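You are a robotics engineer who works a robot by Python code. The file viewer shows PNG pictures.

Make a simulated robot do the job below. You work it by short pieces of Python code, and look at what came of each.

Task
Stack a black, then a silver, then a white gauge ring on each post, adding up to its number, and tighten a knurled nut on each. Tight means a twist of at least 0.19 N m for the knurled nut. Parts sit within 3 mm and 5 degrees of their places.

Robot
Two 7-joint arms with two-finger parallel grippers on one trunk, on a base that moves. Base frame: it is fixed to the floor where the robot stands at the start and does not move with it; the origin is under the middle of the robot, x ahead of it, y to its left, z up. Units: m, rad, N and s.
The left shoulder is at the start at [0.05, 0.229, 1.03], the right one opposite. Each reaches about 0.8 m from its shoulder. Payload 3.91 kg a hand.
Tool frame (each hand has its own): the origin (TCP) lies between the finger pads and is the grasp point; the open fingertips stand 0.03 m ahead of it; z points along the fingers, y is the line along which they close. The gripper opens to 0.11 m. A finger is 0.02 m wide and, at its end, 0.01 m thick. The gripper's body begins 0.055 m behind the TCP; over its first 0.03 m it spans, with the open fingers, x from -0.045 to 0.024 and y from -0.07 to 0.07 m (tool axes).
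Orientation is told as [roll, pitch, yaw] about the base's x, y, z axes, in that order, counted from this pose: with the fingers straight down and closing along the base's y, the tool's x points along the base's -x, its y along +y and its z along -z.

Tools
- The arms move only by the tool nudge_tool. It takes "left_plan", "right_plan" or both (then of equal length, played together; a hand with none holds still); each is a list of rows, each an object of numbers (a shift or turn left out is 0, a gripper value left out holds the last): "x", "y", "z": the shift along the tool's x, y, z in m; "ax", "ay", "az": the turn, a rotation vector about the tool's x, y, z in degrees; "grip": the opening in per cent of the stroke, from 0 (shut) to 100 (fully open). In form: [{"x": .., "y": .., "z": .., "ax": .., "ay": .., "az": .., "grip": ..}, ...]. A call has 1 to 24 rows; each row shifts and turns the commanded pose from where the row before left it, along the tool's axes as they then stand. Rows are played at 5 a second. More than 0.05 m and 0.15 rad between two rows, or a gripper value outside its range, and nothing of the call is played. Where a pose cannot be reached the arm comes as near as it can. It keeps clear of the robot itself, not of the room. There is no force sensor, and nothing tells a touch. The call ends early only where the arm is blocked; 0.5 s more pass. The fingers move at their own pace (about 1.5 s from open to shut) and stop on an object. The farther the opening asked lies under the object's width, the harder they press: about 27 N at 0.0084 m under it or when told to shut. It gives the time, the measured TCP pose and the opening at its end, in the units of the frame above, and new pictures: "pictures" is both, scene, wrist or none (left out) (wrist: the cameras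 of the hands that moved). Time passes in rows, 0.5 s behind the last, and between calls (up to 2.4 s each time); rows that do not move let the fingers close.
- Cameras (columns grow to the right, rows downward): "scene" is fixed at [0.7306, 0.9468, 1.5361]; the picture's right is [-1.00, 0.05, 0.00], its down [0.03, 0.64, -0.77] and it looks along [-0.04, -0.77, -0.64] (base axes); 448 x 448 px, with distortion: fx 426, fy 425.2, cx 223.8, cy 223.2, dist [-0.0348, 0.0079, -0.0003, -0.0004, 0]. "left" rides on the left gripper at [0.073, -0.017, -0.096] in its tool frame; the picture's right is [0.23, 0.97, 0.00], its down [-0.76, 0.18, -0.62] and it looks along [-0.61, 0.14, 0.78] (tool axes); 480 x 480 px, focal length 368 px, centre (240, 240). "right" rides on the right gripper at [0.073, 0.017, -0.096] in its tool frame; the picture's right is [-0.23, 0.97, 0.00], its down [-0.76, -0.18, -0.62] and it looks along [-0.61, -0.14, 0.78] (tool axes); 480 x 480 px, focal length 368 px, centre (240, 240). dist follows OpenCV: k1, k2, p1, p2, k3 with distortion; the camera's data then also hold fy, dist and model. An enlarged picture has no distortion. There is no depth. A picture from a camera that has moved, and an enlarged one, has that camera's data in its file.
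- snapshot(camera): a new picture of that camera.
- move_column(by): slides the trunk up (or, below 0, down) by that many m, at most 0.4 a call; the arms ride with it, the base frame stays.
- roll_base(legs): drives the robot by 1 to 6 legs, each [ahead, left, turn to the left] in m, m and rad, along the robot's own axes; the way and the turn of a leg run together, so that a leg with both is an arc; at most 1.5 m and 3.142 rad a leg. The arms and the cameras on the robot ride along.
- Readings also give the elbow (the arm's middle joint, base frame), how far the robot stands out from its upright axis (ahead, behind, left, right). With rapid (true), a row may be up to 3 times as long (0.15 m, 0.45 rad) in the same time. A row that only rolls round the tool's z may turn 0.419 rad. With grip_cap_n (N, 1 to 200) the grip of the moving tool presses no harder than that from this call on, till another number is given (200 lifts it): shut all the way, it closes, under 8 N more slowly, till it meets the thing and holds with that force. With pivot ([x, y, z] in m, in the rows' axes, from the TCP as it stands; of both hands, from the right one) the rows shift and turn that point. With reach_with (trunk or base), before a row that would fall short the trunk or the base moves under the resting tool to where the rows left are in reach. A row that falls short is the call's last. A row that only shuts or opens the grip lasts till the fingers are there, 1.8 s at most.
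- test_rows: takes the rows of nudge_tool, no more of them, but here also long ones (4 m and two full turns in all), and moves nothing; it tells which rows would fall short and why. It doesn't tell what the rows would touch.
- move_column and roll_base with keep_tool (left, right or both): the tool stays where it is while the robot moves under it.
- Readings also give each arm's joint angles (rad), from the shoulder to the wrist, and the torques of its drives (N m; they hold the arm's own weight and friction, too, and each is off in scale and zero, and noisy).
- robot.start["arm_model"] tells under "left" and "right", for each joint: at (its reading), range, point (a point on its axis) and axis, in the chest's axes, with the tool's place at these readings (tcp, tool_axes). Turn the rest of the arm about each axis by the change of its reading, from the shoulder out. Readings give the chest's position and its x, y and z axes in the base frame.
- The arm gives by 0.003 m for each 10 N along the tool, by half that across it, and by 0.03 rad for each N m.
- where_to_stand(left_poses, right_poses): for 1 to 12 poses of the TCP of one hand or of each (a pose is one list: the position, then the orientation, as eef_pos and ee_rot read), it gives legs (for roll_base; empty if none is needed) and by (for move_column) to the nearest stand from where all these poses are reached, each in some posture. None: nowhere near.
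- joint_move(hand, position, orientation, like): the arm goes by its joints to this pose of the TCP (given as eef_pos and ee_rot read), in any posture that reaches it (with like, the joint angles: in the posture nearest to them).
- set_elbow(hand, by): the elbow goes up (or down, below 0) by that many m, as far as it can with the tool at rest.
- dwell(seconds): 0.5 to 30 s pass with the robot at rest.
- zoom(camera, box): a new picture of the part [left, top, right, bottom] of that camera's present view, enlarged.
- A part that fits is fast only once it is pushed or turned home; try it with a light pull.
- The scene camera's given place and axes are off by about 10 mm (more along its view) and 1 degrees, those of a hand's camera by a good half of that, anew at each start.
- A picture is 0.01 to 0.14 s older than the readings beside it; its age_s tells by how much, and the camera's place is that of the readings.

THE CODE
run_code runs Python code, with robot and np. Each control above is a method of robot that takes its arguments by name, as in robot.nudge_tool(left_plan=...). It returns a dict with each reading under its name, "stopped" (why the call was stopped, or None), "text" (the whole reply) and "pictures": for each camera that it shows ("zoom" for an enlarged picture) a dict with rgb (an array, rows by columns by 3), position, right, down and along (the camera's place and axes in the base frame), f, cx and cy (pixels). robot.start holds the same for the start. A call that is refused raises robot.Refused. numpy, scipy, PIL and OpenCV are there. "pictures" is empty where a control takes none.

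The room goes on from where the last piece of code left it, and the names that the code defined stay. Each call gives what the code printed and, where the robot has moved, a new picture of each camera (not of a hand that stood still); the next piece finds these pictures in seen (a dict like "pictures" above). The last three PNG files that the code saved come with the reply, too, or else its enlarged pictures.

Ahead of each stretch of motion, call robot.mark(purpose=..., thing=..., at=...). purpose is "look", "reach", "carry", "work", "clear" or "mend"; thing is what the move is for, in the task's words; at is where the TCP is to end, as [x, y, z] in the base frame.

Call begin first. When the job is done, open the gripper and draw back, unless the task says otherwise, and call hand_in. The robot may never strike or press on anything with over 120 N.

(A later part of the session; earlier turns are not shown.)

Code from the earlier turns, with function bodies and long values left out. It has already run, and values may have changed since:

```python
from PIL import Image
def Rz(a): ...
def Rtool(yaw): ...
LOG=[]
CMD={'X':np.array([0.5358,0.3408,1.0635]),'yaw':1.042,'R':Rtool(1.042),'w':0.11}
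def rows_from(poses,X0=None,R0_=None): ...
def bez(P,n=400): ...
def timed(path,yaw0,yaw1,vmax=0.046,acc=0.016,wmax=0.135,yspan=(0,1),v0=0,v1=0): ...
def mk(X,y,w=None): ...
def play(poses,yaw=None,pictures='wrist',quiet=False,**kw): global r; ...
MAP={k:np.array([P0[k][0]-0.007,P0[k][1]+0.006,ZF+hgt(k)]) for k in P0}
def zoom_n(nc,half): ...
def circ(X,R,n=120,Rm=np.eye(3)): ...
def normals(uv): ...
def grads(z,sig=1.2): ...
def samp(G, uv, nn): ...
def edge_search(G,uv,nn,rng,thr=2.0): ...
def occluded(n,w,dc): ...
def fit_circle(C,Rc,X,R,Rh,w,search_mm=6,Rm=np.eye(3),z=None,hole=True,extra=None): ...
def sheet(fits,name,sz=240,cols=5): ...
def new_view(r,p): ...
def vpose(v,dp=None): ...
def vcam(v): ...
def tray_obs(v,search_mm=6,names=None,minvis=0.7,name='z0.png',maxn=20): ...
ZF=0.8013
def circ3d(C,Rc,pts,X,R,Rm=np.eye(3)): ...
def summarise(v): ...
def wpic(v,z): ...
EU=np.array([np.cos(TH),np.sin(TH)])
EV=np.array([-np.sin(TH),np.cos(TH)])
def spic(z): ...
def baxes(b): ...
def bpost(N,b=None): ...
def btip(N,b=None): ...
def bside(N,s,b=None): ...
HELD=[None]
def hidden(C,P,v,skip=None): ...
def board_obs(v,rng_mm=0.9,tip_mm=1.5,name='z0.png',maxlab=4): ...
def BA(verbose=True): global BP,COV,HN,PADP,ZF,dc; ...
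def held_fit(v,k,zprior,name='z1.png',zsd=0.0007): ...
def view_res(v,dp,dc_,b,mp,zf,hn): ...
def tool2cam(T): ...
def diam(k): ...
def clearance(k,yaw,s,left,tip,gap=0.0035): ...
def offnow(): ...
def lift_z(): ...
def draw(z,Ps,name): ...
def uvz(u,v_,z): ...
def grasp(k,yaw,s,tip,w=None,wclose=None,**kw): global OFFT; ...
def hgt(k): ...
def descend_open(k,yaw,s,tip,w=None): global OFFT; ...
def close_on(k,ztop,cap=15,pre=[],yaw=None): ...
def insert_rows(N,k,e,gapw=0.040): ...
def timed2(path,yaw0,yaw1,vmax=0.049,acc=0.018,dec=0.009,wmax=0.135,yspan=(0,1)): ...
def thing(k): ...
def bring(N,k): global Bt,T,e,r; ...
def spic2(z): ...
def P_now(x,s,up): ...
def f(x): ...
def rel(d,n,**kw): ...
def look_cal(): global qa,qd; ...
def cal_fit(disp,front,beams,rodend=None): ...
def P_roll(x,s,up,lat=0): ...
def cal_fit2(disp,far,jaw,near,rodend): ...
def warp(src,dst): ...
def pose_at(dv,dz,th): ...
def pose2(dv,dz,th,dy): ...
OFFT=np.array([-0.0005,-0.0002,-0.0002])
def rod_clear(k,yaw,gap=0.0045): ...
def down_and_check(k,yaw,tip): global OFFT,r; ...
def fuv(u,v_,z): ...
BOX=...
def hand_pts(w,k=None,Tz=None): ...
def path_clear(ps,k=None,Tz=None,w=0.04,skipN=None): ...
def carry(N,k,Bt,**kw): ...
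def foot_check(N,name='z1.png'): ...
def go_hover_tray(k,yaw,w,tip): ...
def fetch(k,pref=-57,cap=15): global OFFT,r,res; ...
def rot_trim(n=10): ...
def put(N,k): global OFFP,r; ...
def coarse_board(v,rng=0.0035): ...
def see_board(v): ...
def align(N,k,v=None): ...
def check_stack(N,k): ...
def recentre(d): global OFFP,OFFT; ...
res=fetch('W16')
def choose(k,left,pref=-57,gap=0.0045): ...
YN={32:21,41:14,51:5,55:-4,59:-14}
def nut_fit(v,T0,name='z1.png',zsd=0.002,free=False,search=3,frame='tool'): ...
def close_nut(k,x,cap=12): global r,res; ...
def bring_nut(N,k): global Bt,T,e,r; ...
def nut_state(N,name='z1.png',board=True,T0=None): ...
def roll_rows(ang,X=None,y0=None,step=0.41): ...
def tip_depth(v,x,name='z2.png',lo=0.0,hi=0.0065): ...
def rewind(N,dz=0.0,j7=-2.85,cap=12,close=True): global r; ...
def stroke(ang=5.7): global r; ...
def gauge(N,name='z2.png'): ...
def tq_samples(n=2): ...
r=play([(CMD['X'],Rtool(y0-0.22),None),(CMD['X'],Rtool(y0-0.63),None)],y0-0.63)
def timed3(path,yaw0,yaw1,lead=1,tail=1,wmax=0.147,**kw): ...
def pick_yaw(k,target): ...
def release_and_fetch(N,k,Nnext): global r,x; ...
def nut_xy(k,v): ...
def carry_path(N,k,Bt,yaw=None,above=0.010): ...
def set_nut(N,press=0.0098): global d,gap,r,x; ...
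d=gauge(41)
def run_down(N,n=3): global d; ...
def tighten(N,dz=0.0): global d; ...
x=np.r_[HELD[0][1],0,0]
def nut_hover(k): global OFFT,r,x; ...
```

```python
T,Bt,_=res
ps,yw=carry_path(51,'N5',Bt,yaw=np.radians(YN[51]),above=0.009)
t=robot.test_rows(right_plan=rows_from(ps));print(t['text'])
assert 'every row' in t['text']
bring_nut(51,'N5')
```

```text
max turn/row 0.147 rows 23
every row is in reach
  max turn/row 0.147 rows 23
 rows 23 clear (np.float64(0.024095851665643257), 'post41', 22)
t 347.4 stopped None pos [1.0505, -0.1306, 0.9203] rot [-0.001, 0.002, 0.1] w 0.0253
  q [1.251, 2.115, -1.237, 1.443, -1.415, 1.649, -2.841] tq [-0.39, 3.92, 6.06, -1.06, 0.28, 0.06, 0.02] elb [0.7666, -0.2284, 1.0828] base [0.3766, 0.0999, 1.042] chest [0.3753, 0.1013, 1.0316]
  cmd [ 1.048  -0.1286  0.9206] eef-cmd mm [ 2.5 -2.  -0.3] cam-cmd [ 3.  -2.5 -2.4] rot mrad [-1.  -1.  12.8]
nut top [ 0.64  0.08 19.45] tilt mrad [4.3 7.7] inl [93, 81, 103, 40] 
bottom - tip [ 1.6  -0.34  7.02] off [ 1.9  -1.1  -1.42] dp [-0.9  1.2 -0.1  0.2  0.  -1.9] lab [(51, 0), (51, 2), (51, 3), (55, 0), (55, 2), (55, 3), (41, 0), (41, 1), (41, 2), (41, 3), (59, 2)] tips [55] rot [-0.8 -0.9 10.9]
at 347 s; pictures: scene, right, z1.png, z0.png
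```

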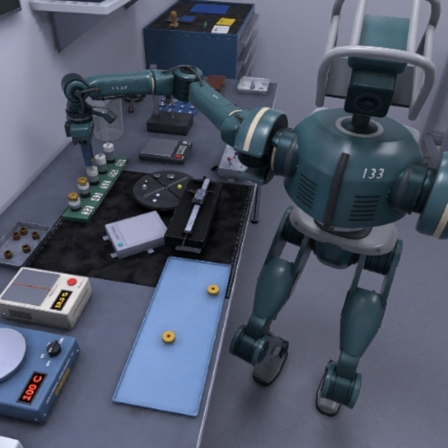

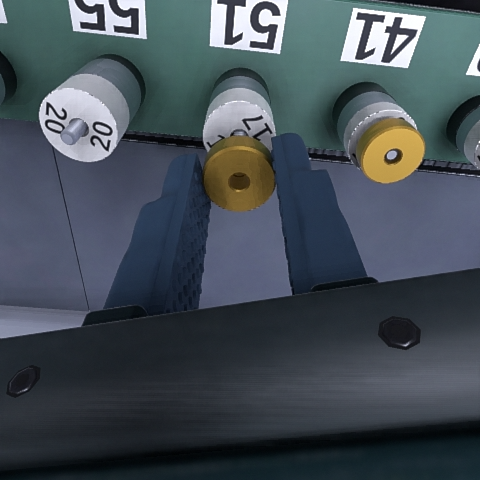

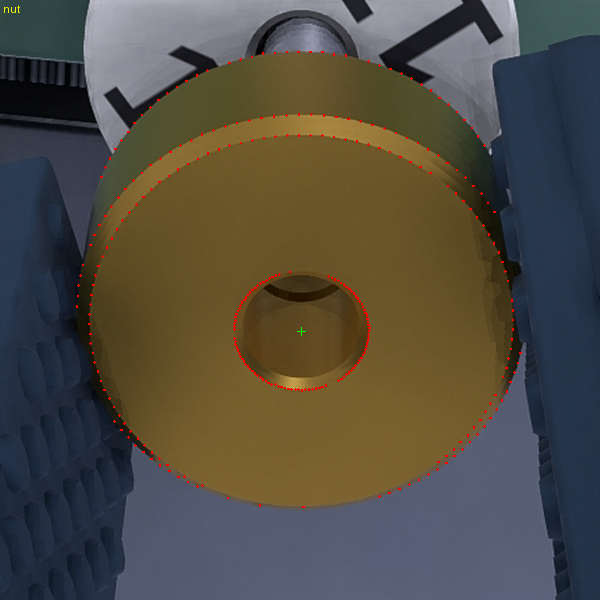

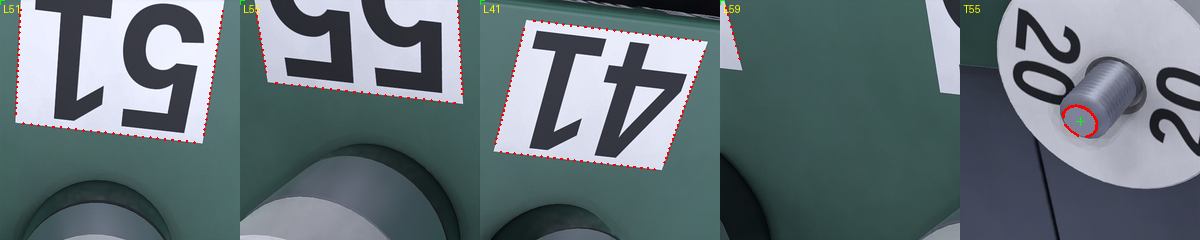

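```python
set_nut(51,press=0.0112)
```

```text
t 349.1 stopped None pos [1.0476, -0.1301, 0.9051] rot [0.001, -0.003, 0.096] w 0.0253
  q [1.262, 2.126, -1.292, 1.464, -1.412, 1.6, -2.833] tq [-1.59, 1.99, 3.51, -0.7, 0.29, 0.04, 0.01] elb [0.7634, -0.2273, 1.0856] base [0.3766, 0.0999, 1.042] chest [0.3768, 0.1023, 1.031]
  cmd [ 1.0464 -0.1282  0.9023] eef-cmd mm [ 1.2 -1.9  2.8] cam-cmd [2.7 0.1 1.2] rot mrad [ 1.6 -5.   8.2]
nut top [ 0.49  0.07 19.63] tilt mrad [1.2 2.7] inl [109, 74, 99, 41] 
  gap to stack mm 2.96 xy [-0.05  0.03] off [ 1.54 -1.19  1.83] dp [-0.4 -0.3 -0.2 -0.5  0.6  0.3] nlab 22 J7 -2.833 tq [-1.59, 1.99, 3.51, -0.7, 0.29, 0.04, 0.01]
  tip below nut top mm 5.9 score 9.12
at 349 s; pictures: scene, right, z1.png, z2.png
```

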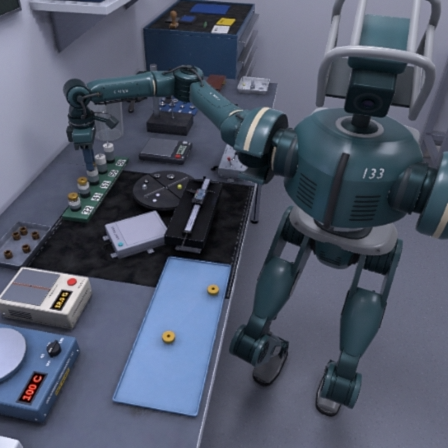

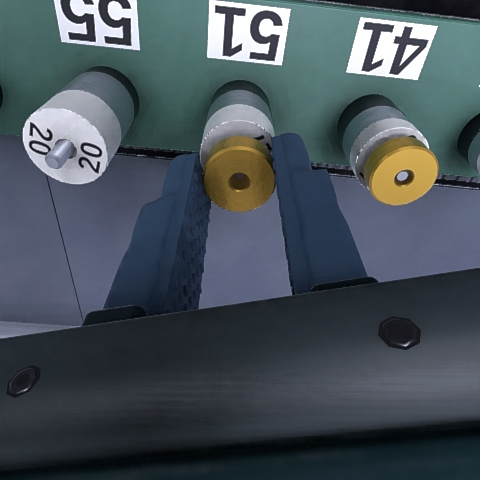

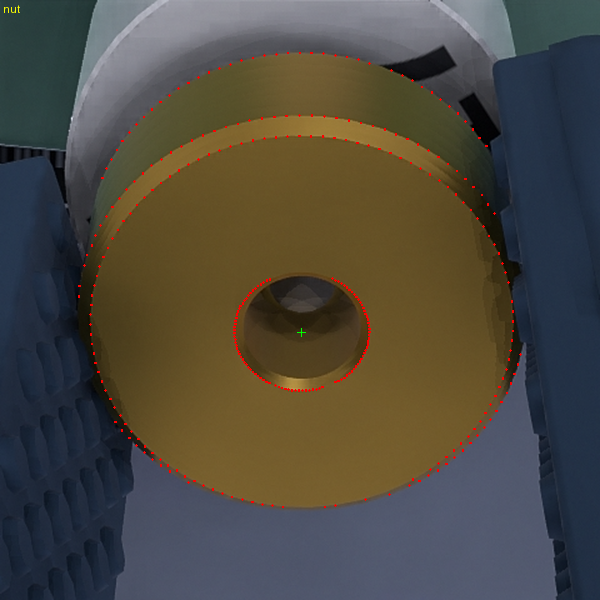

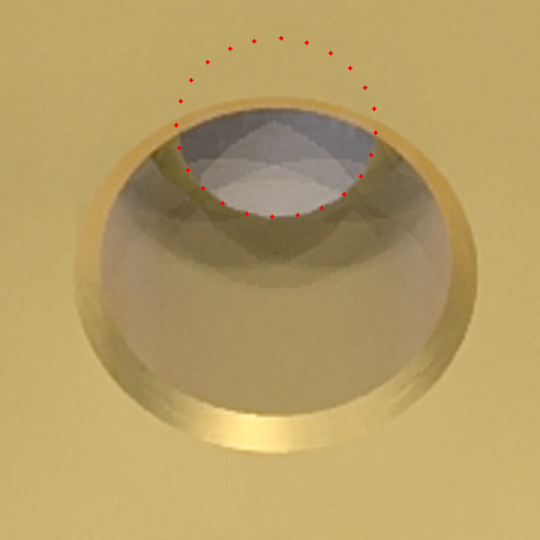

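```python
OZF=-0.0014
def regrip_dz(want=0.0186):
    return float(np.clip(want-HELD[0][1][2]+(offnow()[2]-OZF),-0.002,0.002))
def run_down(N,n=4):
    global d
    for i in range(n):
        d0=d
        if i: 
            dz=regrip_dz();print('   dz mm',round(dz*1000,2));rewind(N,dz=dz)
        stroke(min(5.7,2.85-r['right_joint angles'][6]));d=gauge(N)
        print('   advance mm',round((d0-d)*1000,2))
        assert 0.0006<d0-d<0.0012
run_down(51)
```

```text
t 352.7 stopped None pos [1.0469, -0.1291, 0.9032] rot [0.003, -0.001, 0.694] w 0.0253
  q [0.759, 2.222, -1.215, 1.463, -1.061, 1.316, 2.751] tq [-0.23, 8.24, 3.89, -2.38, 0.35, 0.14, -0.02] elb [0.7646, -0.1987, 1.1598] base [0.3766, 0.0999, 1.042] chest [0.3765, 0.1009, 1.0296]
  cmd [ 1.0464 -0.1282  0.9023] eef-cmd mm [ 0.5 -0.9  0.9] cam-cmd [ 2.7 -1.   0.3] rot mrad [ 4.1 -2.   6.4]
nut top [ 0.46  0.09 19.14] tilt mrad [3.8 1.6] inl [113, 77, 101, 42] 
  gap to stack mm 2.27 xy [-0.16  0.15] off [ 1.41 -0.87  0.64] dp [-0.2  0.1  0.  -0.3  0.7  0.7] nlab 24 J7 2.751 tq [-0.23, 8.24, 3.89, -2.38, 0.35, 0.14, -0.02]
  tip below nut top mm 5.0 score 10.7
   advance mm 0.9
   dz mm 1.5
t 357.5 stopped None pos [1.0464, -0.1291, 0.9034] rot [-0.002, 0.002, 0.018] w 0.0254
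  q [1.251, 2.128, -1.283, 1.466, -1.407, 1.606, -2.752] tq [-0.9, 3.6, 5.92, -0.9, 0.3, 0.03, 0.02] elb [0.7635, -0.2301, 1.0774] base [0.3766, 0.0999, 1.042] chest [0.3767, 0.1009, 1.0296]
  cmd [ 1.0462 -0.1285  0.9038] eef-cmd mm [ 0.2 -0.6 -0.4] cam-cmd [ 1.8 -1.1 -0.6] rot mrad [-0.5 -0.1 12.1]
t 360.9 stopped None pos [1.0475, -0.1294, 0.9031] rot [0.003, 0.003, 0.695] w 0.0254
  q [0.77, 2.22, -1.216, 1.464, -1.07, 1.321, 2.754] tq [0.25, 9.27, 5.91, -3.39, 0.09, -0.08, 0.03] elb [0.7638, -0.2013, 1.1604] base [0.3766, 0.1, 1.042] chest [0.3768, 0.1009, 1.03]
  cmd [ 1.0462 -0.1285  0.9038] eef-cmd mm [ 1.3 -0.9 -0.7] cam-cmd [ 1.8 -0.5 -1.8] rot mrad [ 2.6 -0.   7.3]
nut top [-0.07  0.09 19.39] tilt mrad [2.9 2.2] inl [114, 72, 95, 42] 
  gap to stack mm 1.35 xy [-0.05  0.12] off [ 1.31 -0.97 -1.5 ] dp [-0.2 -0.3 -0.2 -0.2  0.2  4.8] nlab 24 J7 2.754 tq [0.25, 9.27, 5.91, -3.39, 0.09, -0.08, 0.03]
  tip below nut top mm 4.12 score 14.46
   advance mm 0.88
   dz mm -0.9
t 366.1 stopped None pos [1.0477, -0.1292, 0.9029] rot [0.005, 0.002, 0.021] w 0.0253
  q [1.264, 2.126, -1.293, 1.464, -1.41, 1.602, -2.756] tq [-0.8, 3.33, 6.05, -0.77, 0.23, 0.07, 0.0] elb [0.7647, -0.2308, 1.0816] base [0.3766, 0.0999, 1.042] chest [0.3752, 0.1014, 1.0307]
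  cmd [ 1.0462 -0.1285  0.9029] eef-cmd mm [ 1.5 -0.7 -0. ] cam-cmd [ 1.9 -0.4 -2.5] rot mrad [ 2.7 -0.  12.2]
t 369.5 stopped None pos [1.049, -0.1291, 0.9017] rot [0.001, 0.001, 0.691] w 0.025
  q [0.764, 2.22, -1.22, 1.466, -1.068, 1.314, 2.756] tq [-0.06, 9.77, 6.3, -3.51, 0.25, -0.02, 0.0] elb [0.7647, -0.1996, 1.1581] base [0.3766, 0.0999, 1.042] chest [0.3761, 0.1006, 1.0302]
  cmd [ 1.0462 -0.1285  0.9029] eef-cmd mm [ 2.8 -0.6 -1.2] cam-cmd [ 1.1 -1.  -2.5] rot mrad [3.  0.5 7.1]
nut top [ 0.27  0.09 19.24] tilt mrad [2.3 2.4] inl [109, 67, 95, 41] 
  gap to stack mm 0.32 xy [0.05 0.07] off [ 1.67 -0.8  -1.78] dp [-0.3  0.   0.1 -0.   0.1  8.8] nlab 24 J7 2.756 tq [-0.06, 9.77, 6.3, -3.51, 0.25, -0.02, 0.0]
  tip below nut top mm 3.24 score 17.67
   advance mm 0.88
   dz mm -1.02
t 374.7 stopped None pos [1.0488, -0.129, 0.9019] rot [-0.001, 0.001, 0.017] w 0.0253
  q [1.271, 2.124, -1.295, 1.468, -1.415, 1.606, -2.752] tq [-0.65, 3.24, 5.92, -0.97, 0.29, 0.09, -0.02] elb [0.7673, -0.2291, 1.0814] base [0.3766, 0.0999, 1.042] chest [0.376, 0.1006, 1.0307]
  cmd [ 1.0462 -0.1285  0.9019] eef-cmd mm [ 2.6 -0.5 -0. ] cam-cmd [ 0.9 -0.1 -0.2] rot mrad [ 0.7  0.7 10.5]
t 378.3 stopped None pos [1.0478, -0.1299, 0.9006] rot [0.003, 0.002, 0.697] w 0.0253
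  q [0.791, 2.211, -1.225, 1.466, -1.087, 1.326, 2.761] tq [0.05, 8.53, 5.0, -2.48, 0.37, 0.01, 0.05] elb [0.7601, -0.2046, 1.1574] base [0.3766, 0.0999, 1.042] chest [0.3755, 0.101, 1.0311]
  cmd [ 1.0462 -0.1285  0.9019] eef-cmd mm [ 1.6 -1.4 -1.3] cam-cmd [ 1.3 -0.8 -1.6] rot mrad [3.1 1.7 6.7]
nut top [ 0.1   0.09 19.44] tilt mrad [ 4.5 -0.9] inl [114, 72, 89, 41] 
  gap to stack mm -0.61 xy [-0.03  0.08] off [ 1.5  -0.91 -1.5 ] dp [ 0.1  0.2 -0.  -0.3  0.3 -0. ] nlab 24 J7 2.761 tq [0.05, 8.53, 5.0, -2.48, 0.37, 0.01, 0.05]
  tip below nut top mm 2.34 score 21.92
   advance mm 0.9
at 378 s; pictures: scene, right, z2.png
```

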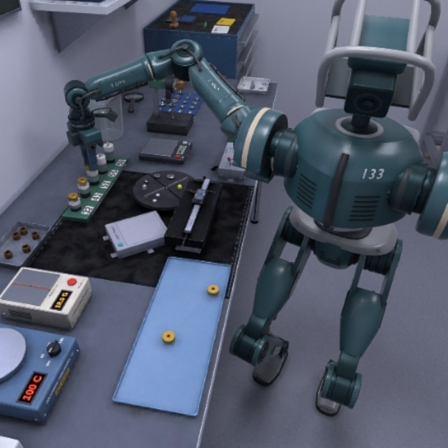

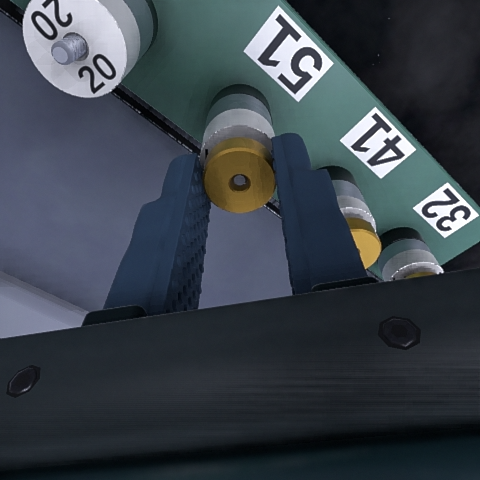

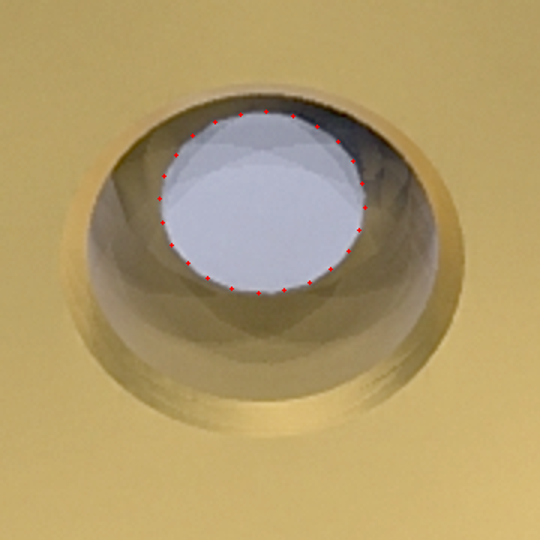

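```python
def tighten(N,dz=0.0,j7end=2.2):
    global d
    ang=min(5.68,(d-0.00187)*2*np.pi/0.001+1.15);print('last stroke',round(ang,2));d0=d
    rewind(N,dz=dz,j7=max(-2.85,j7end-ang),cap=200)
    stroke(ang);d=gauge(N);print('   advance mm',round((d0-d)*1000,2),'slip rad',round(ang-(d0-d)*2000*np.pi,2))
tighten(51,dz=regrip_dz())
```

```text
last stroke 4.1
t 382.2 stopped None pos [1.048, -0.1298, 0.9004] rot [-0.001, 0.006, -0.92] w 0.025
  q [1.23, 2.129, -1.288, 1.464, -1.388, 1.581, -1.822] tq [-1.47, 3.44, 5.95, -1.33, 0.16, 0.15, 0.07] elb [0.7647, -0.232, 1.0883] base [0.3766, 0.1, 1.042] chest [0.3769, 0.0998, 1.0299]
  cmd [ 1.0462 -0.1285  0.901 ] eef-cmd mm [ 1.8 -1.3 -0.6] cam-cmd [ 1.7 -1.1 -1.8] rot mrad [ 2.   3.9 11.7]
t 384.8 stopped None pos [1.0479, -0.1305, 0.9002] rot [0.0, 0.002, 1.267] w 0.0249
  q [0.866, 2.197, -1.23, 1.47, -1.148, 1.367, 2.215] tq [-0.23, 8.69, 4.88, -2.55, 0.21, 0.04, 0.29] elb [0.7627, -0.2097, 1.144] base [0.3766, 0.0999, 1.042] chest [0.377, 0.0998, 1.0299]
  cmd [ 1.0462 -0.1285  0.901 ] eef-cmd mm [ 1.7 -2.  -0.8] cam-cmd [ 0.7 -0.5 -1.3] rot mrad [-0.2 -1.4 17.3]
nut top [ 0.55  0.01 19.12] tilt mrad [-0.6 -0.4] inl [105, 82, 106, 42] 
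  gap to stack mm -0.76 xy [-0.12 -0.24] off [ 1.38 -0.66 -1.07] dp [ 0.2  0.6 -0.   0.1 -0.1  0.5] nlab 8 J7 2.215 tq [-0.23, 8.69, 4.88, -2.55, 0.21, 0.04, 0.29]
  tip below nut top mm 1.88 score 33.16
   advance mm 0.46 slip rad 1.21
at 385 s; pictures: scene, right, z2.png
```

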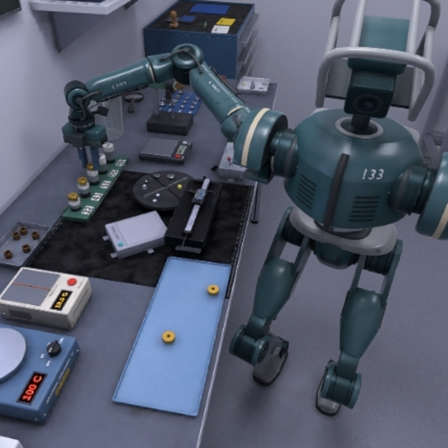

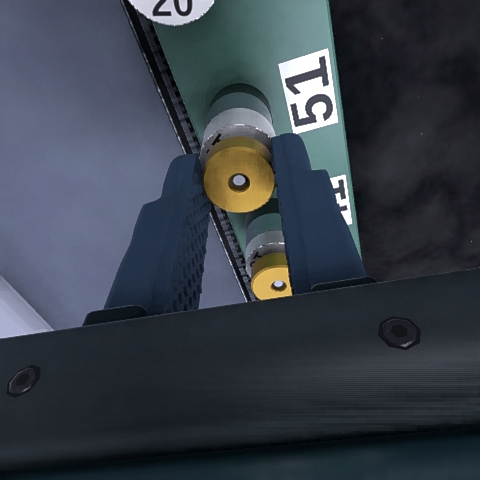

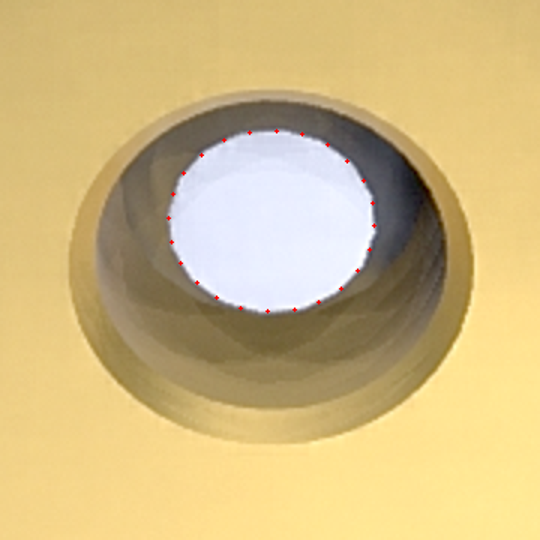

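```python
x=np.r_[HELD[0][1],0,0]
release_and_fetch(51,'N4',55)
print(res, r['right_joint angles'], r['right_elbow'])
```

```text
N4 yaw -288 -> -146 -> -4 clear 20.0
 rows 19 clear (np.float64(0.03484708174375016), 'post41', 2)
nut top [ 0.31  0.07 19.22] tilt mrad [-0.2  1. ] inl [109, 111, 108, 45] 
  tip below nut top mm 1.88 score 34.88
t 389.8 stopped None pos [0.8014, 0.426, 0.8662] rot [-0.001, -0.001, -2.535] w 0.0348
  q [1.499, 0.733, -1.388, 1.635, -1.614, 1.707, 1.326] tq [14.02, -0.34, 6.54, 0.2, 0.29, -0.02, -0.01] elb [0.8853, 0.1436, 1.0165] base [0.3766, 0.1, 1.042] chest [0.3768, 0.0998, 1.0297]
  cmd [0.8041 0.4286 0.8652] eef-cmd mm [-2.7 -2.6  1. ] cam-cmd [-4.6 -3.7  0.4] rot mrad [ 0.8  4.7 14.5]
nut top [-0.48  0.03 48.42] tilt mrad [-0.   0.4] inl [109, 115, 120, 46] 
 seen - map [-0.21  0.09]
 cur [-3.5 -3.2  0.7]
nut top [ 0.39  0.88 19.38] tilt mrad [-3.3  3.9] inl [104, 115, 120, 46] 
 off [-4.2 -2.8  0.2] [14.17, -0.27, 6.26, 0.52, 0.17, 0.02, -0.01]
t 392.4 stopped None pos [0.7998, 0.4261, 0.8358] rot [-0.003, -0.001, -2.537] w 0.0252
  q [1.449, 0.735, -1.408, 1.641, -1.655, 1.655, 1.33] tq [14.18, -0.34, 6.26, 0.63, 0.19, 0.06, 0.01] elb [0.8873, 0.1372, 1.002] base [0.3766, 0.0999, 1.042] chest [0.3769, 0.0997, 1.0297]
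  cmd [0.8034 0.4283 0.8363] eef-cmd mm [-3.6 -2.2 -0.5] cam-cmd [-4.4 -3.1  0.7] rot mrad [ 0.6  6.3 12.1]
nut top [ 0.28  0.05 18.87] tilt mrad [-3.5  3.6] inl [102, 90, 120, 42] 
(array([0.00027798, 0.00005031, 0.01886827]), array([0.00032916, 0.0000989 , 0.03290158]), None) [1.449, 0.735, -1.408, 1.641, -1.655, 1.655, 1.33] [0.8873, 0.1372, 1.002]
at 392 s; pictures: scene, right, z1.png
```

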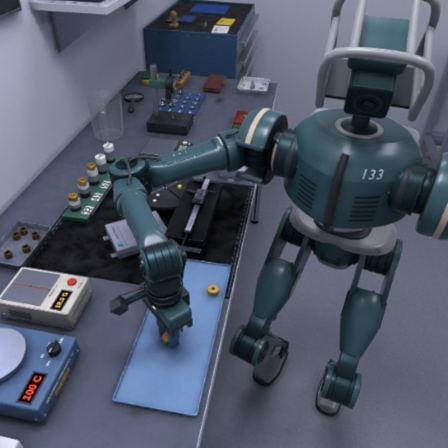

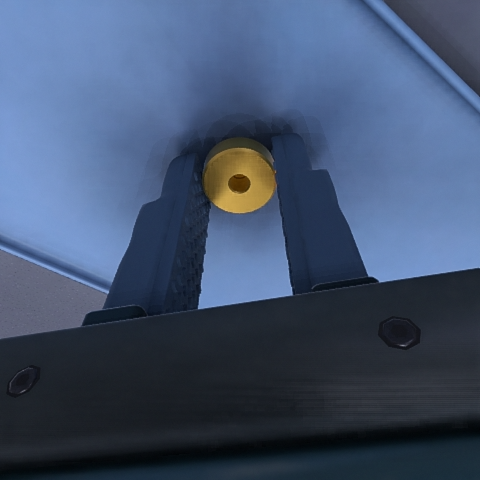

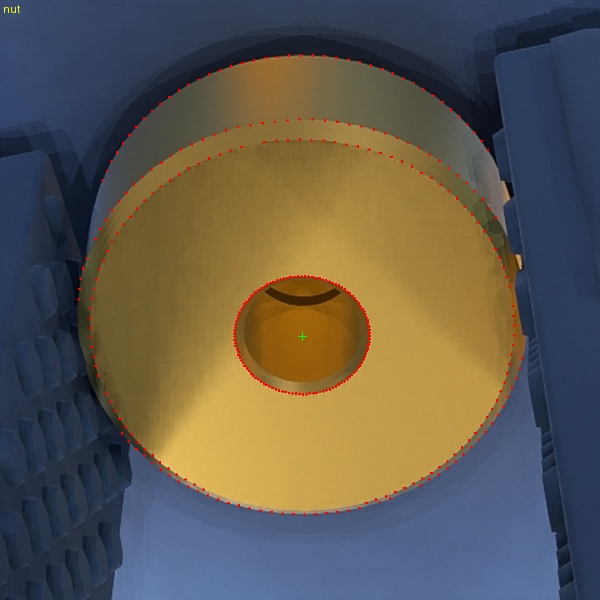

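```python
OFFP=np.array([0.0024,-0.0012,-0.0013])
T,Bt,_=res
ps,yw=carry_path(55,'N4',Bt,yaw=np.radians(YN[55]),above=0.009)
t=robot.test_rows(right_plan=rows_from(ps));print(t['text'])
assert 'every row' in t['text']
bring_nut(55,'N4')
```

```text
max turn/row 0.13 rows 21
every row is in reach
  max turn/row 0.13 rows 21
 rows 21 clear (np.float64(0.023716966216540975), 'post51', 20)
t 397.0 stopped None pos [1.0347, -0.1915, 0.9264] rot [0.001, 0.005, -0.058] w 0.0251
  q [1.279, 2.215, -1.272, 1.379, -1.41, 1.669, -2.845] tq [-2.16, 3.58, 5.84, -0.49, 0.27, 0.01, 0.05] elb [0.7389, -0.2432, 1.0845] base [0.3766, 0.0999, 1.042] chest [0.377, 0.0997, 1.0296]
  cmd [ 1.0314 -0.1908  0.9258] eef-cmd mm [ 3.3 -0.7  0.6] cam-cmd [ 3.  -0.3 -0.5] rot mrad [ 0.4  1.5 12.1]
nut top [ 0.33  0.05 18.94] tilt mrad [-0.9  3.7] inl [101, 73, 114, 40] 
bottom - tip [0.44 0.   9.86] off [ 2.94 -1.15 -0.34] dp [-0.2 -0.6 -0.4  0.2 -0.3 -1.9] lab [(55, 0), (55, 2), (55, 3), (51, 0), (51, 2), (51, 3), (59, 0), (59, 1), (59, 2), (59, 3), (41, 3)] tips [59] rot [ 0.6  1.2 10.2]
at 397 s; pictures: scene, right, z1.png, z0.png
```

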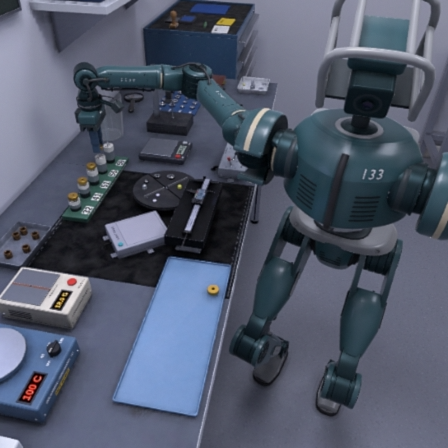

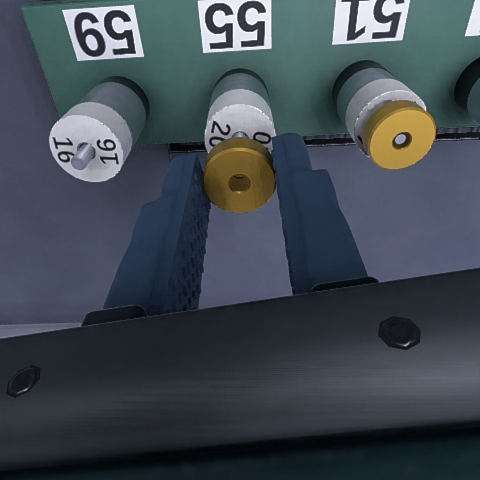

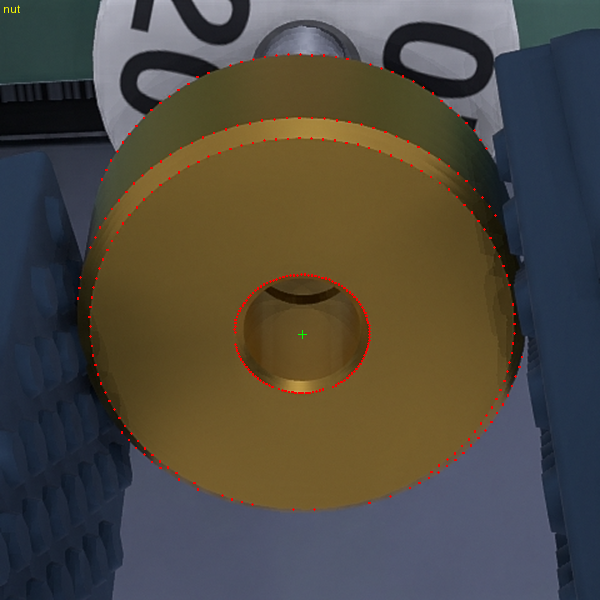

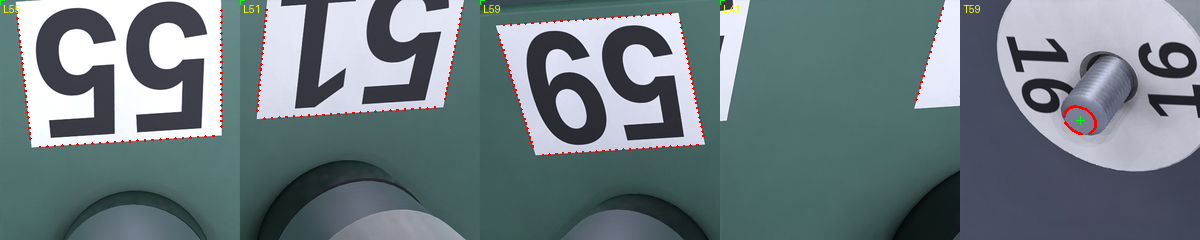

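```python
print(BOX)
for N in (55,59):
    Xs=btip(N)+[0,0,0.0205]
    print(N,'u,v',Xs[:2]@EU,Xs[:2]@EV)
    HP=hand_pts(0.036,None,None);worst={}
    for yw in np.radians(np.arange(0,360,5)):
        W_=Xs+HP@Rtool(yw).T;u=W_[:,:2]@EU;v_=W_[:,:2]@EV
        for nm,(u0,u1,v0,v1,zt) in BOX.items():
            dd=np.sqrt(np.maximum(np.maximum(u0-u,u-u1),0)**2+np.maximum(np.maximum(v0-v_,v_-v1),0)**2+np.maximum(W_[:,2]-zt,0)**2).min()
            worst[nm]=min(worst.get(nm,1),round(float(dd),3))
    print(worst)
z=robot.zoom(camera='scene',box=[55,45,175,165])['pictures']['zoom'];Image.fromarray(z['rgb']).resize((900,900),Image.BICUBIC).save('s1.png')
```

```text
{'stand': (0.662, 0.76, 0.1, 0.357, 0.874), 'caliper': (0.675, 0.755, 0.1, 0.28, 0.895), 'beam': (0.694, 0.722, 0.28, 0.348, 0.886), 'rod': (0.705, 0.714, 0.348, 0.39, 0.88), 'light': (0.76, 0.94, 0.2, 0.4, 0.84), 'turn': (0.76, 0.95, 0.0, 0.22, 0.875), 'scale': (0.88, 1.07, 0.47, 0.66, 0.87), 'hotplate': (0.84, 1.1, 0.66, 0.9, 0.895), 'beaker': (1.07, 1.21, -0.3, -0.16, 0.97), 'wall': (1.28, 2, -2, 2, 3)}
55 u,v 1.0505208312420387 0.036376859139720163
{'stand': 0.223, 'caliper': 0.218, 'beam': 0.321, 'rod': 0.37, 'light': 0.164, 'turn': 0.07, 'scale': 0.349, 'hotplate': 0.528, 'beaker': 0.095, 'wall': 0.126}
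59 u,v 1.0503047404533226 -0.02763041276692195
{'stand': 0.242, 'caliper': 0.237, 'beam': 0.361, 'rod': 0.415, 'light': 0.209, 'turn': 0.073, 'scale': 0.412, 'hotplate': 0.592, 'beaker': 0.035, 'wall': 0.127}
at 397 s; pictures: s1.png
```

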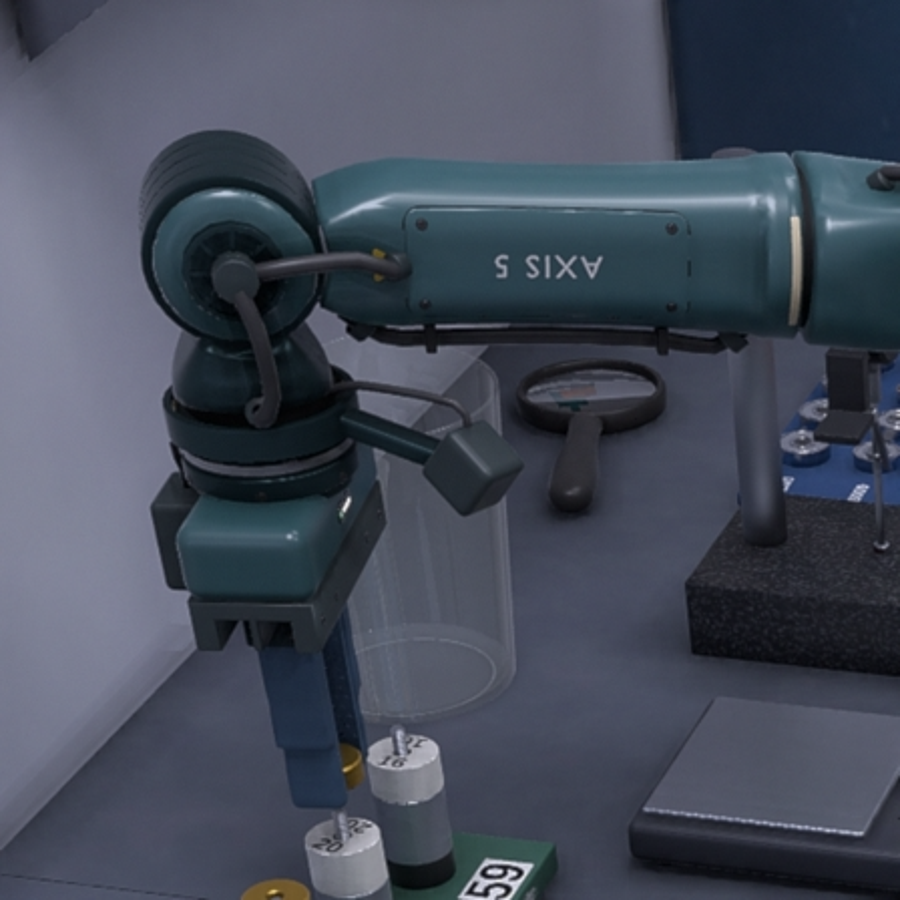

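```python
OZF=float(offnow()[2]);print(OZF)
set_nut(55,press=0.0098)
```

```text
-0.000343681094382875
t 398.7 stopped None pos [1.0339, -0.1913, 0.9094] rot [0.002, 0.002, -0.062] w 0.0252
  q [1.299, 2.218, -1.332, 1.396, -1.412, 1.62, -2.838] tq [-2.31, 2.19, 3.19, -0.15, 0.45, 0.07, -0.02] elb [0.7383, -0.2453, 1.08] base [0.3766, 0.0999, 1.042] chest [0.3765, 0.0999, 1.0297]
  cmd [ 1.031  -0.1908  0.9062] eef-cmd mm [ 2.9 -0.5  3.2] cam-cmd [ 3.4 -1.7  1.5] rot mrad [-2.5 -0.6  7.4]
nut top [ 0.29  0.06 19.13] tilt mrad [ 0.3 -0.1] inl [110, 73, 103, 42] 
  gap to stack mm 2.99 xy [-0.02  0.16] off [ 2.79 -0.93  1.55] dp [-0.4  0.2 -0.8  0.4 -0.2 -0.5] nlab 22 J7 -2.838 tq [-2.31, 2.19, 3.19, -0.15, 0.45, 0.07, -0.02]
  tip below nut top mm 5.92 score 7.45
at 399 s; pictures: scene, right, z1.png, z2.png
```

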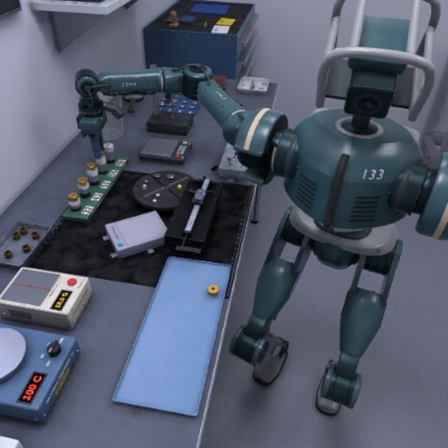

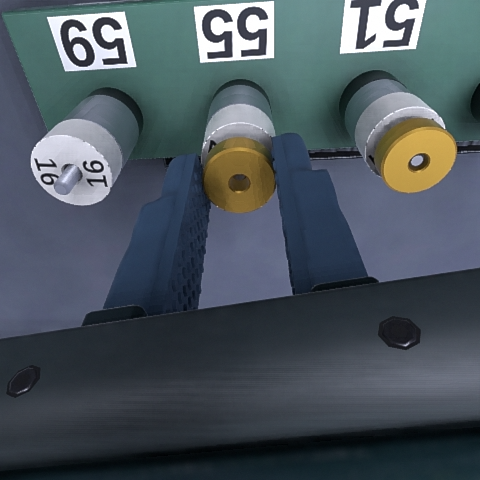

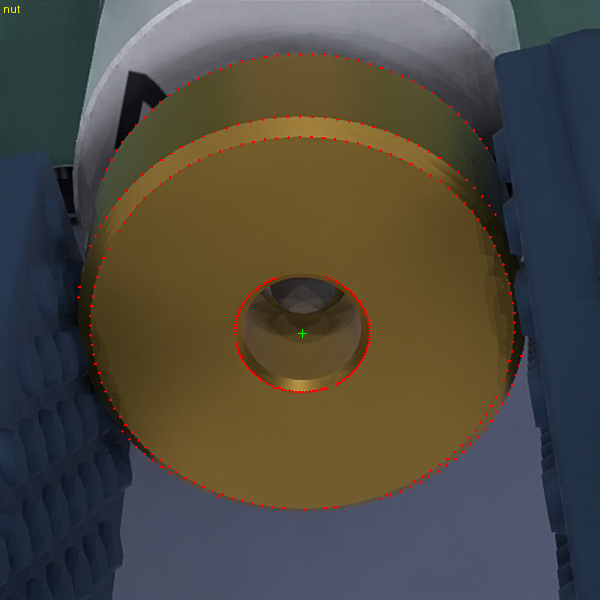

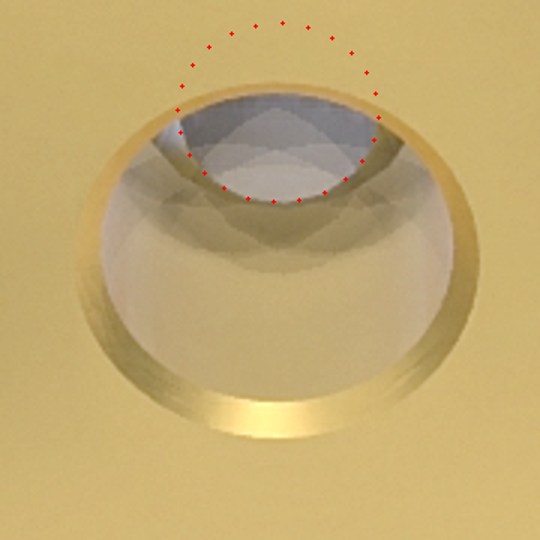

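```python
ps,yw=roll_rows(5.68);t=robot.test_rows(right_plan=rows_from(ps));print(t['text']);assert 'every row' in t['text']
run_down(55,1)
```

```text
every row is in reach
t 402.3 stopped None pos [1.0322, -0.1902, 0.9067] rot [0.004, -0.002, 0.538] w 0.0252
  q [0.764, 2.3, -1.353, 1.398, -0.97, 1.279, 2.712] tq [-1.58, 8.05, 3.68, -2.79, 0.35, 0.23, 0.01] elb [0.7419, -0.2064, 1.1733] base [0.3766, 0.0999, 1.042] chest [0.3756, 0.0996, 1.0307]
  cmd [ 1.031  -0.1908  0.9062] eef-cmd mm [1.2 0.6 0.5] cam-cmd [ 3.4 -0.6 -0.8] rot mrad [ 6.  -1.   9.5]
nut top [ 0.29  0.08 18.64] tilt mrad [4.2 2.6] inl [105, 77, 92, 41] 
  gap to stack mm 2.07 xy [-0.08  0.1 ] off [ 2.72 -0.94  0.16] dp [ 0.4 -0.9  0.3 -0.7  0.7  1.4] nlab 22 J7 2.712 tq [-1.58, 8.05, 3.68, -2.79, 0.35, 0.23, 0.01]
  tip below nut top mm 5.02 score 8.68
   advance mm 0.9
at 402 s; pictures: scene, right, z2.png
```

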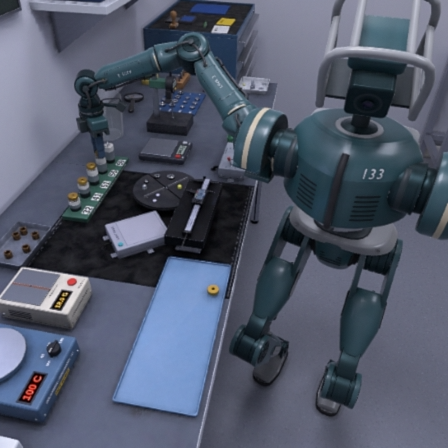

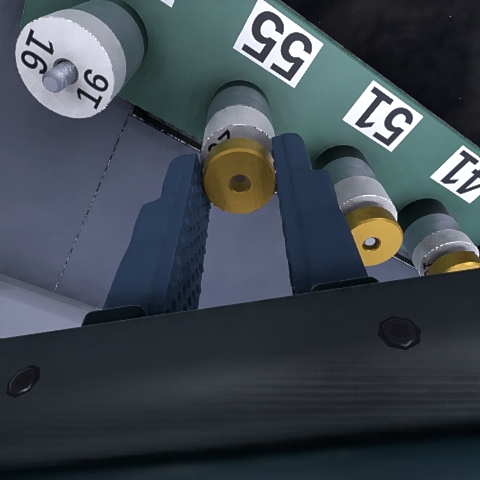

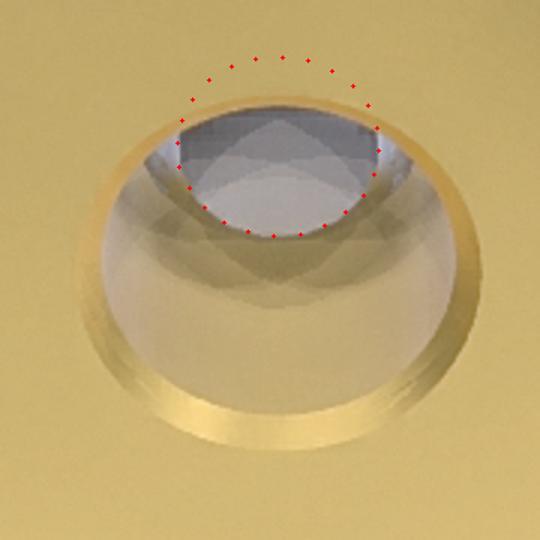

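```python
def more_strokes(N,n=3):
    global d
    for i in range(n):
        d0=d;dz=regrip_dz();print('   dz mm',round(dz*1000,2))
        ang=np.radians(YN[N]-1)-CMD['yaw']
        rewind(N,dz=dz,j7=r['right_joint angles'][6]-ang)
        stroke(5.66);d=gauge(N)
        print('   advance mm',round((d0-d)*1000,2))
        assert 0.0006<d0-d<0.0012
OZF=-0.0008
more_strokes(55)
```

```text
dz mm 0.93
t 407.2 stopped None pos [1.0318, -0.1901, 0.9063] rot [0.0, -0.002, -0.074] w 0.0251
  q [1.3, 2.224, -1.335, 1.405, -1.414, 1.614, -2.822] tq [-2.84, 2.82, 5.98, -0.87, 0.4, 0.04, -0.04] elb [0.7388, -0.2461, 1.079] base [0.3766, 0.0999, 1.042] chest [0.3754, 0.101, 1.0293]
  cmd [ 1.031  -0.1908  0.9071] eef-cmd mm [ 0.8  0.7 -0.8] cam-cmd [ 2.2 -0.7 -2.1] rot mrad [-0.8 -1.9 11.9]
t 410.6 stopped None pos [1.0338, -0.1911, 0.9049] rot [-0.003, 0.005, 0.545] w 0.025
  q [0.77, 2.3, -1.351, 1.405, -0.984, 1.283, 2.714] tq [-1.8, 8.51, 6.46, -2.87, 0.91, -0.12, 0.07] elb [0.7416, -0.208, 1.1727] base [0.3766, 0.0999, 1.042] chest [0.3764, 0.1007, 1.0298]
  cmd [ 1.031  -0.1908  0.9071] eef-cmd mm [ 2.8 -0.3 -2.2] cam-cmd [ 1.6 -0.8 -2.1] rot mrad [-2.3  2.3  7.4]
nut top [-0.06  0.02 18.28] tilt mrad [-1.  -1.3] inl [104, 74, 85, 41] 
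  gap to stack mm 1.12 xy [0.08 0.1 ] off [ 2.57 -0.91 -2.06] dp [ 0.4 -0.4  0.1 -0.2 -0.1 12.7] nlab 22 J7 2.714 tq [-1.8, 8.51, 6.46, -2.87, 0.91, -0.12, 0.07]
  tip below nut top mm 4.12 score 10.94
   advance mm 0.9
   dz mm -0.94
t 415.6 stopped None pos [1.034, -0.191, 0.905] rot [0.0, 0.002, -0.075] w 0.0251
  q [1.316, 2.218, -1.333, 1.4, -1.424, 1.628, -2.822] tq [-2.97, 2.69, 6.04, -0.75, 0.36, 0.09, -0.03] elb [0.7395, -0.2445, 1.0755] base [0.3766, 0.0999, 1.042] chest [0.3751, 0.1006, 1.0286]
  cmd [ 1.031  -0.1908  0.9062] eef-cmd mm [ 3.  -0.2 -1.2] cam-cmd [ 1.6 -1.9 -1.7] rot mrad [ 0.4  0.9 10.5]
t 419.1 stopped None pos [1.0338, -0.1916, 0.9036] rot [0.003, 0.002, 0.545] w 0.0251
  q [0.794, 2.295, -1.349, 1.401, -1.004, 1.299, 2.721] tq [-2.34, 9.23, 5.65, -3.76, 0.31, 0.09, 0.03] elb [0.7425, -0.2116, 1.1662] base [0.3766, 0.1, 1.042] chest [0.3751, 0.101, 1.0286]
  cmd [ 1.031  -0.1908  0.9062] eef-cmd mm [ 2.8 -0.8 -2.6] cam-cmd [ 3.5 -1.7 -1.6] rot mrad [0.4 1.4 8.2]
nut top [ 0.2   0.06 18.41] tilt mrad [ 1.6 -0.4] inl [100, 79, 82, 41] 
  gap to stack mm 0.23 xy [0.01 0.08] off [ 2.76 -0.89 -1.9 ] dp [-0.4  0.4  0.2 -0.3  0.5  3.6] nlab 22 J7 2.721 tq [-2.34, 9.23, 5.65, -3.76, 0.31, 0.09, 0.03]
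  tip below nut top mm 3.2 score 14.85
   advance mm 0.92
   dz mm -0.91
t 424.0 stopped None pos [1.0336, -0.1915, 0.9034] rot [0.0, 0.001, -0.073] w 0.0251
  q [1.323, 2.218, -1.349, 1.405, -1.428, 1.62, -2.822] tq [-2.79, 2.5, 6.02, -0.6, 0.35, 0.02, -0.03] elb [0.7378, -0.245, 1.0803] base [0.3766, 0.0999, 1.042] chest [0.3756, 0.101, 1.0315]
  cmd [ 1.031  -0.1908  0.9052] eef-cmd mm [ 2.6 -0.7 -1.8] cam-cmd [ 2.1 -1.3 -1.4] rot mrad [-0.6  0.9 13.2]
t 427.4 stopped None pos [1.0343, -0.1924, 0.9035] rot [0.006, 0.002, 0.546] w 0.025
  q [0.806, 2.293, -1.353, 1.4, -1.009, 1.304, 2.719] tq [-2.25, 8.55, 6.07, -3.77, 0.3, 0.06, 0.06] elb [0.7424, -0.211, 1.1648] base [0.3766, 0.1, 1.042] chest [0.3761, 0.1003, 1.0293]
  cmd [ 1.031  -0.1908  0.9052] eef-cmd mm [ 3.3 -1.6 -1.7] cam-cmd [ 1.7 -1.2 -2.3] rot mrad [ 4.5  1.5 11.2]
nut top [ 0.11  0.07 18.31] tilt mrad [4.8 1.5] inl [104, 74, 78, 41] 
  gap to stack mm -0.66 xy [0.01 0.07] off [ 2.68 -1.05 -2.  ] dp [ 0.2  0.3  0.  -0.4  0.4 10.3] nlab 22 J7 2.719 tq [-2.25, 8.55, 6.07, -3.77, 0.3, 0.06, 0.06]
  tip below nut top mm 2.3 score 18.18
   advance mm 0.9
at 427 s; pictures: scene, right, z2.png
```

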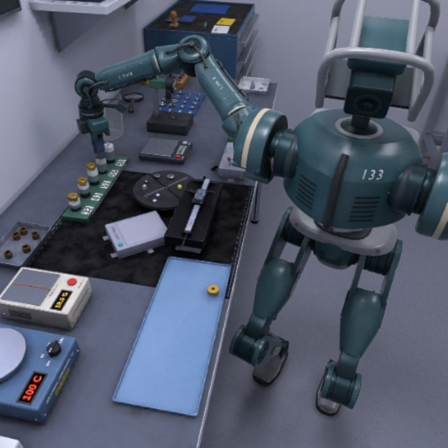

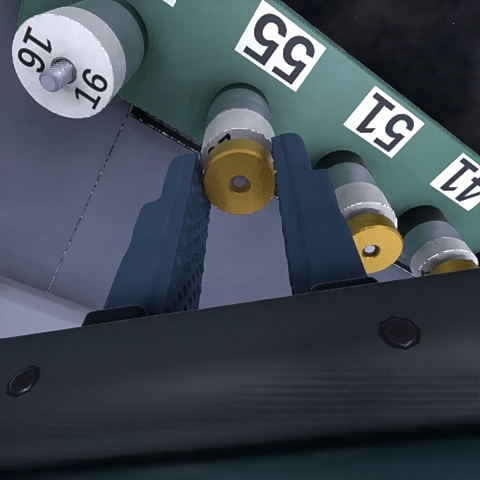

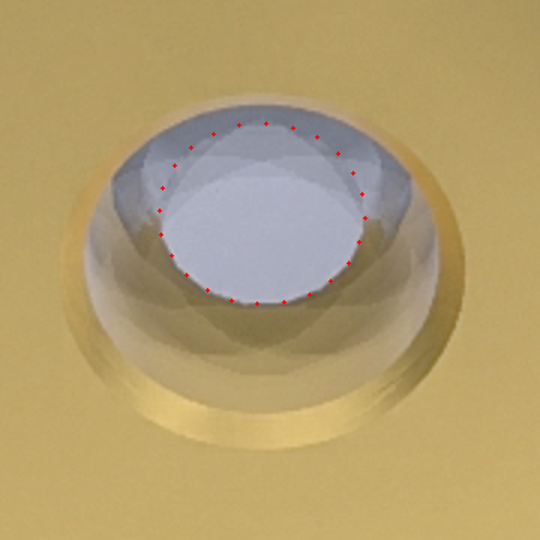

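```python
tighten(55,dz=-0.0002)
```

```text
last stroke 3.85
t 431.6 stopped None pos [1.0341, -0.192, 0.9038] rot [0.0, 0.004, -1.361] w 0.0248
  q [1.237, 2.231, -1.332, 1.403, -1.365, 1.576, -1.543] tq [-2.73, 3.87, 6.12, -1.02, 0.21, 0.01, 0.06] elb [0.739, -0.2427, 1.0878] base [0.3766, 0.0999, 1.042] chest [0.3761, 0.1014, 1.0272]
  cmd [ 1.031  -0.1908  0.905 ] eef-cmd mm [ 3.1 -1.2 -1.2] cam-cmd [ 1.4 -1.  -0.6] rot mrad [-0.3  1.2 16.4]
t 434.2 stopped None pos [1.033, -0.1903, 0.9039] rot [-0.002, -0.004, 1.075] w 0.0249
  q [0.904, 2.279, -1.344, 1.403, -1.096, 1.358, 2.229] tq [-2.53, 7.27, 5.1, -2.8, 0.43, 0.33, 0.24] elb [0.7392, -0.2212, 1.1449] base [0.3766, 0.0999, 1.042] chest [0.3752, 0.1007, 1.0283]
  cmd [ 1.031  -0.1908  0.905 ] eef-cmd mm [ 2.   0.5 -1.1] cam-cmd [ 4.  -0.  -1.6] rot mrad [ 6.  -2.5 19.6]
nut top [ 0.94  0.1  18.73] tilt mrad [1.4 5.6] inl [104, 80, 97, 38] 
  gap to stack mm -1.01 xy [-0.17  0.06] off [ 2.81 -0.27 -1.69] dp [-0.2 -0.5 -0.3 -0.2  0.   2.4] nlab 16 J7 2.229 tq [-2.53, 7.27, 5.1, -2.8, 0.43, 0.33, 0.24]
  tip below nut top mm 1.88 score 28.9
   advance mm 0.42 slip rad 1.21
at 434 s; pictures: scene, right, z2.png
```

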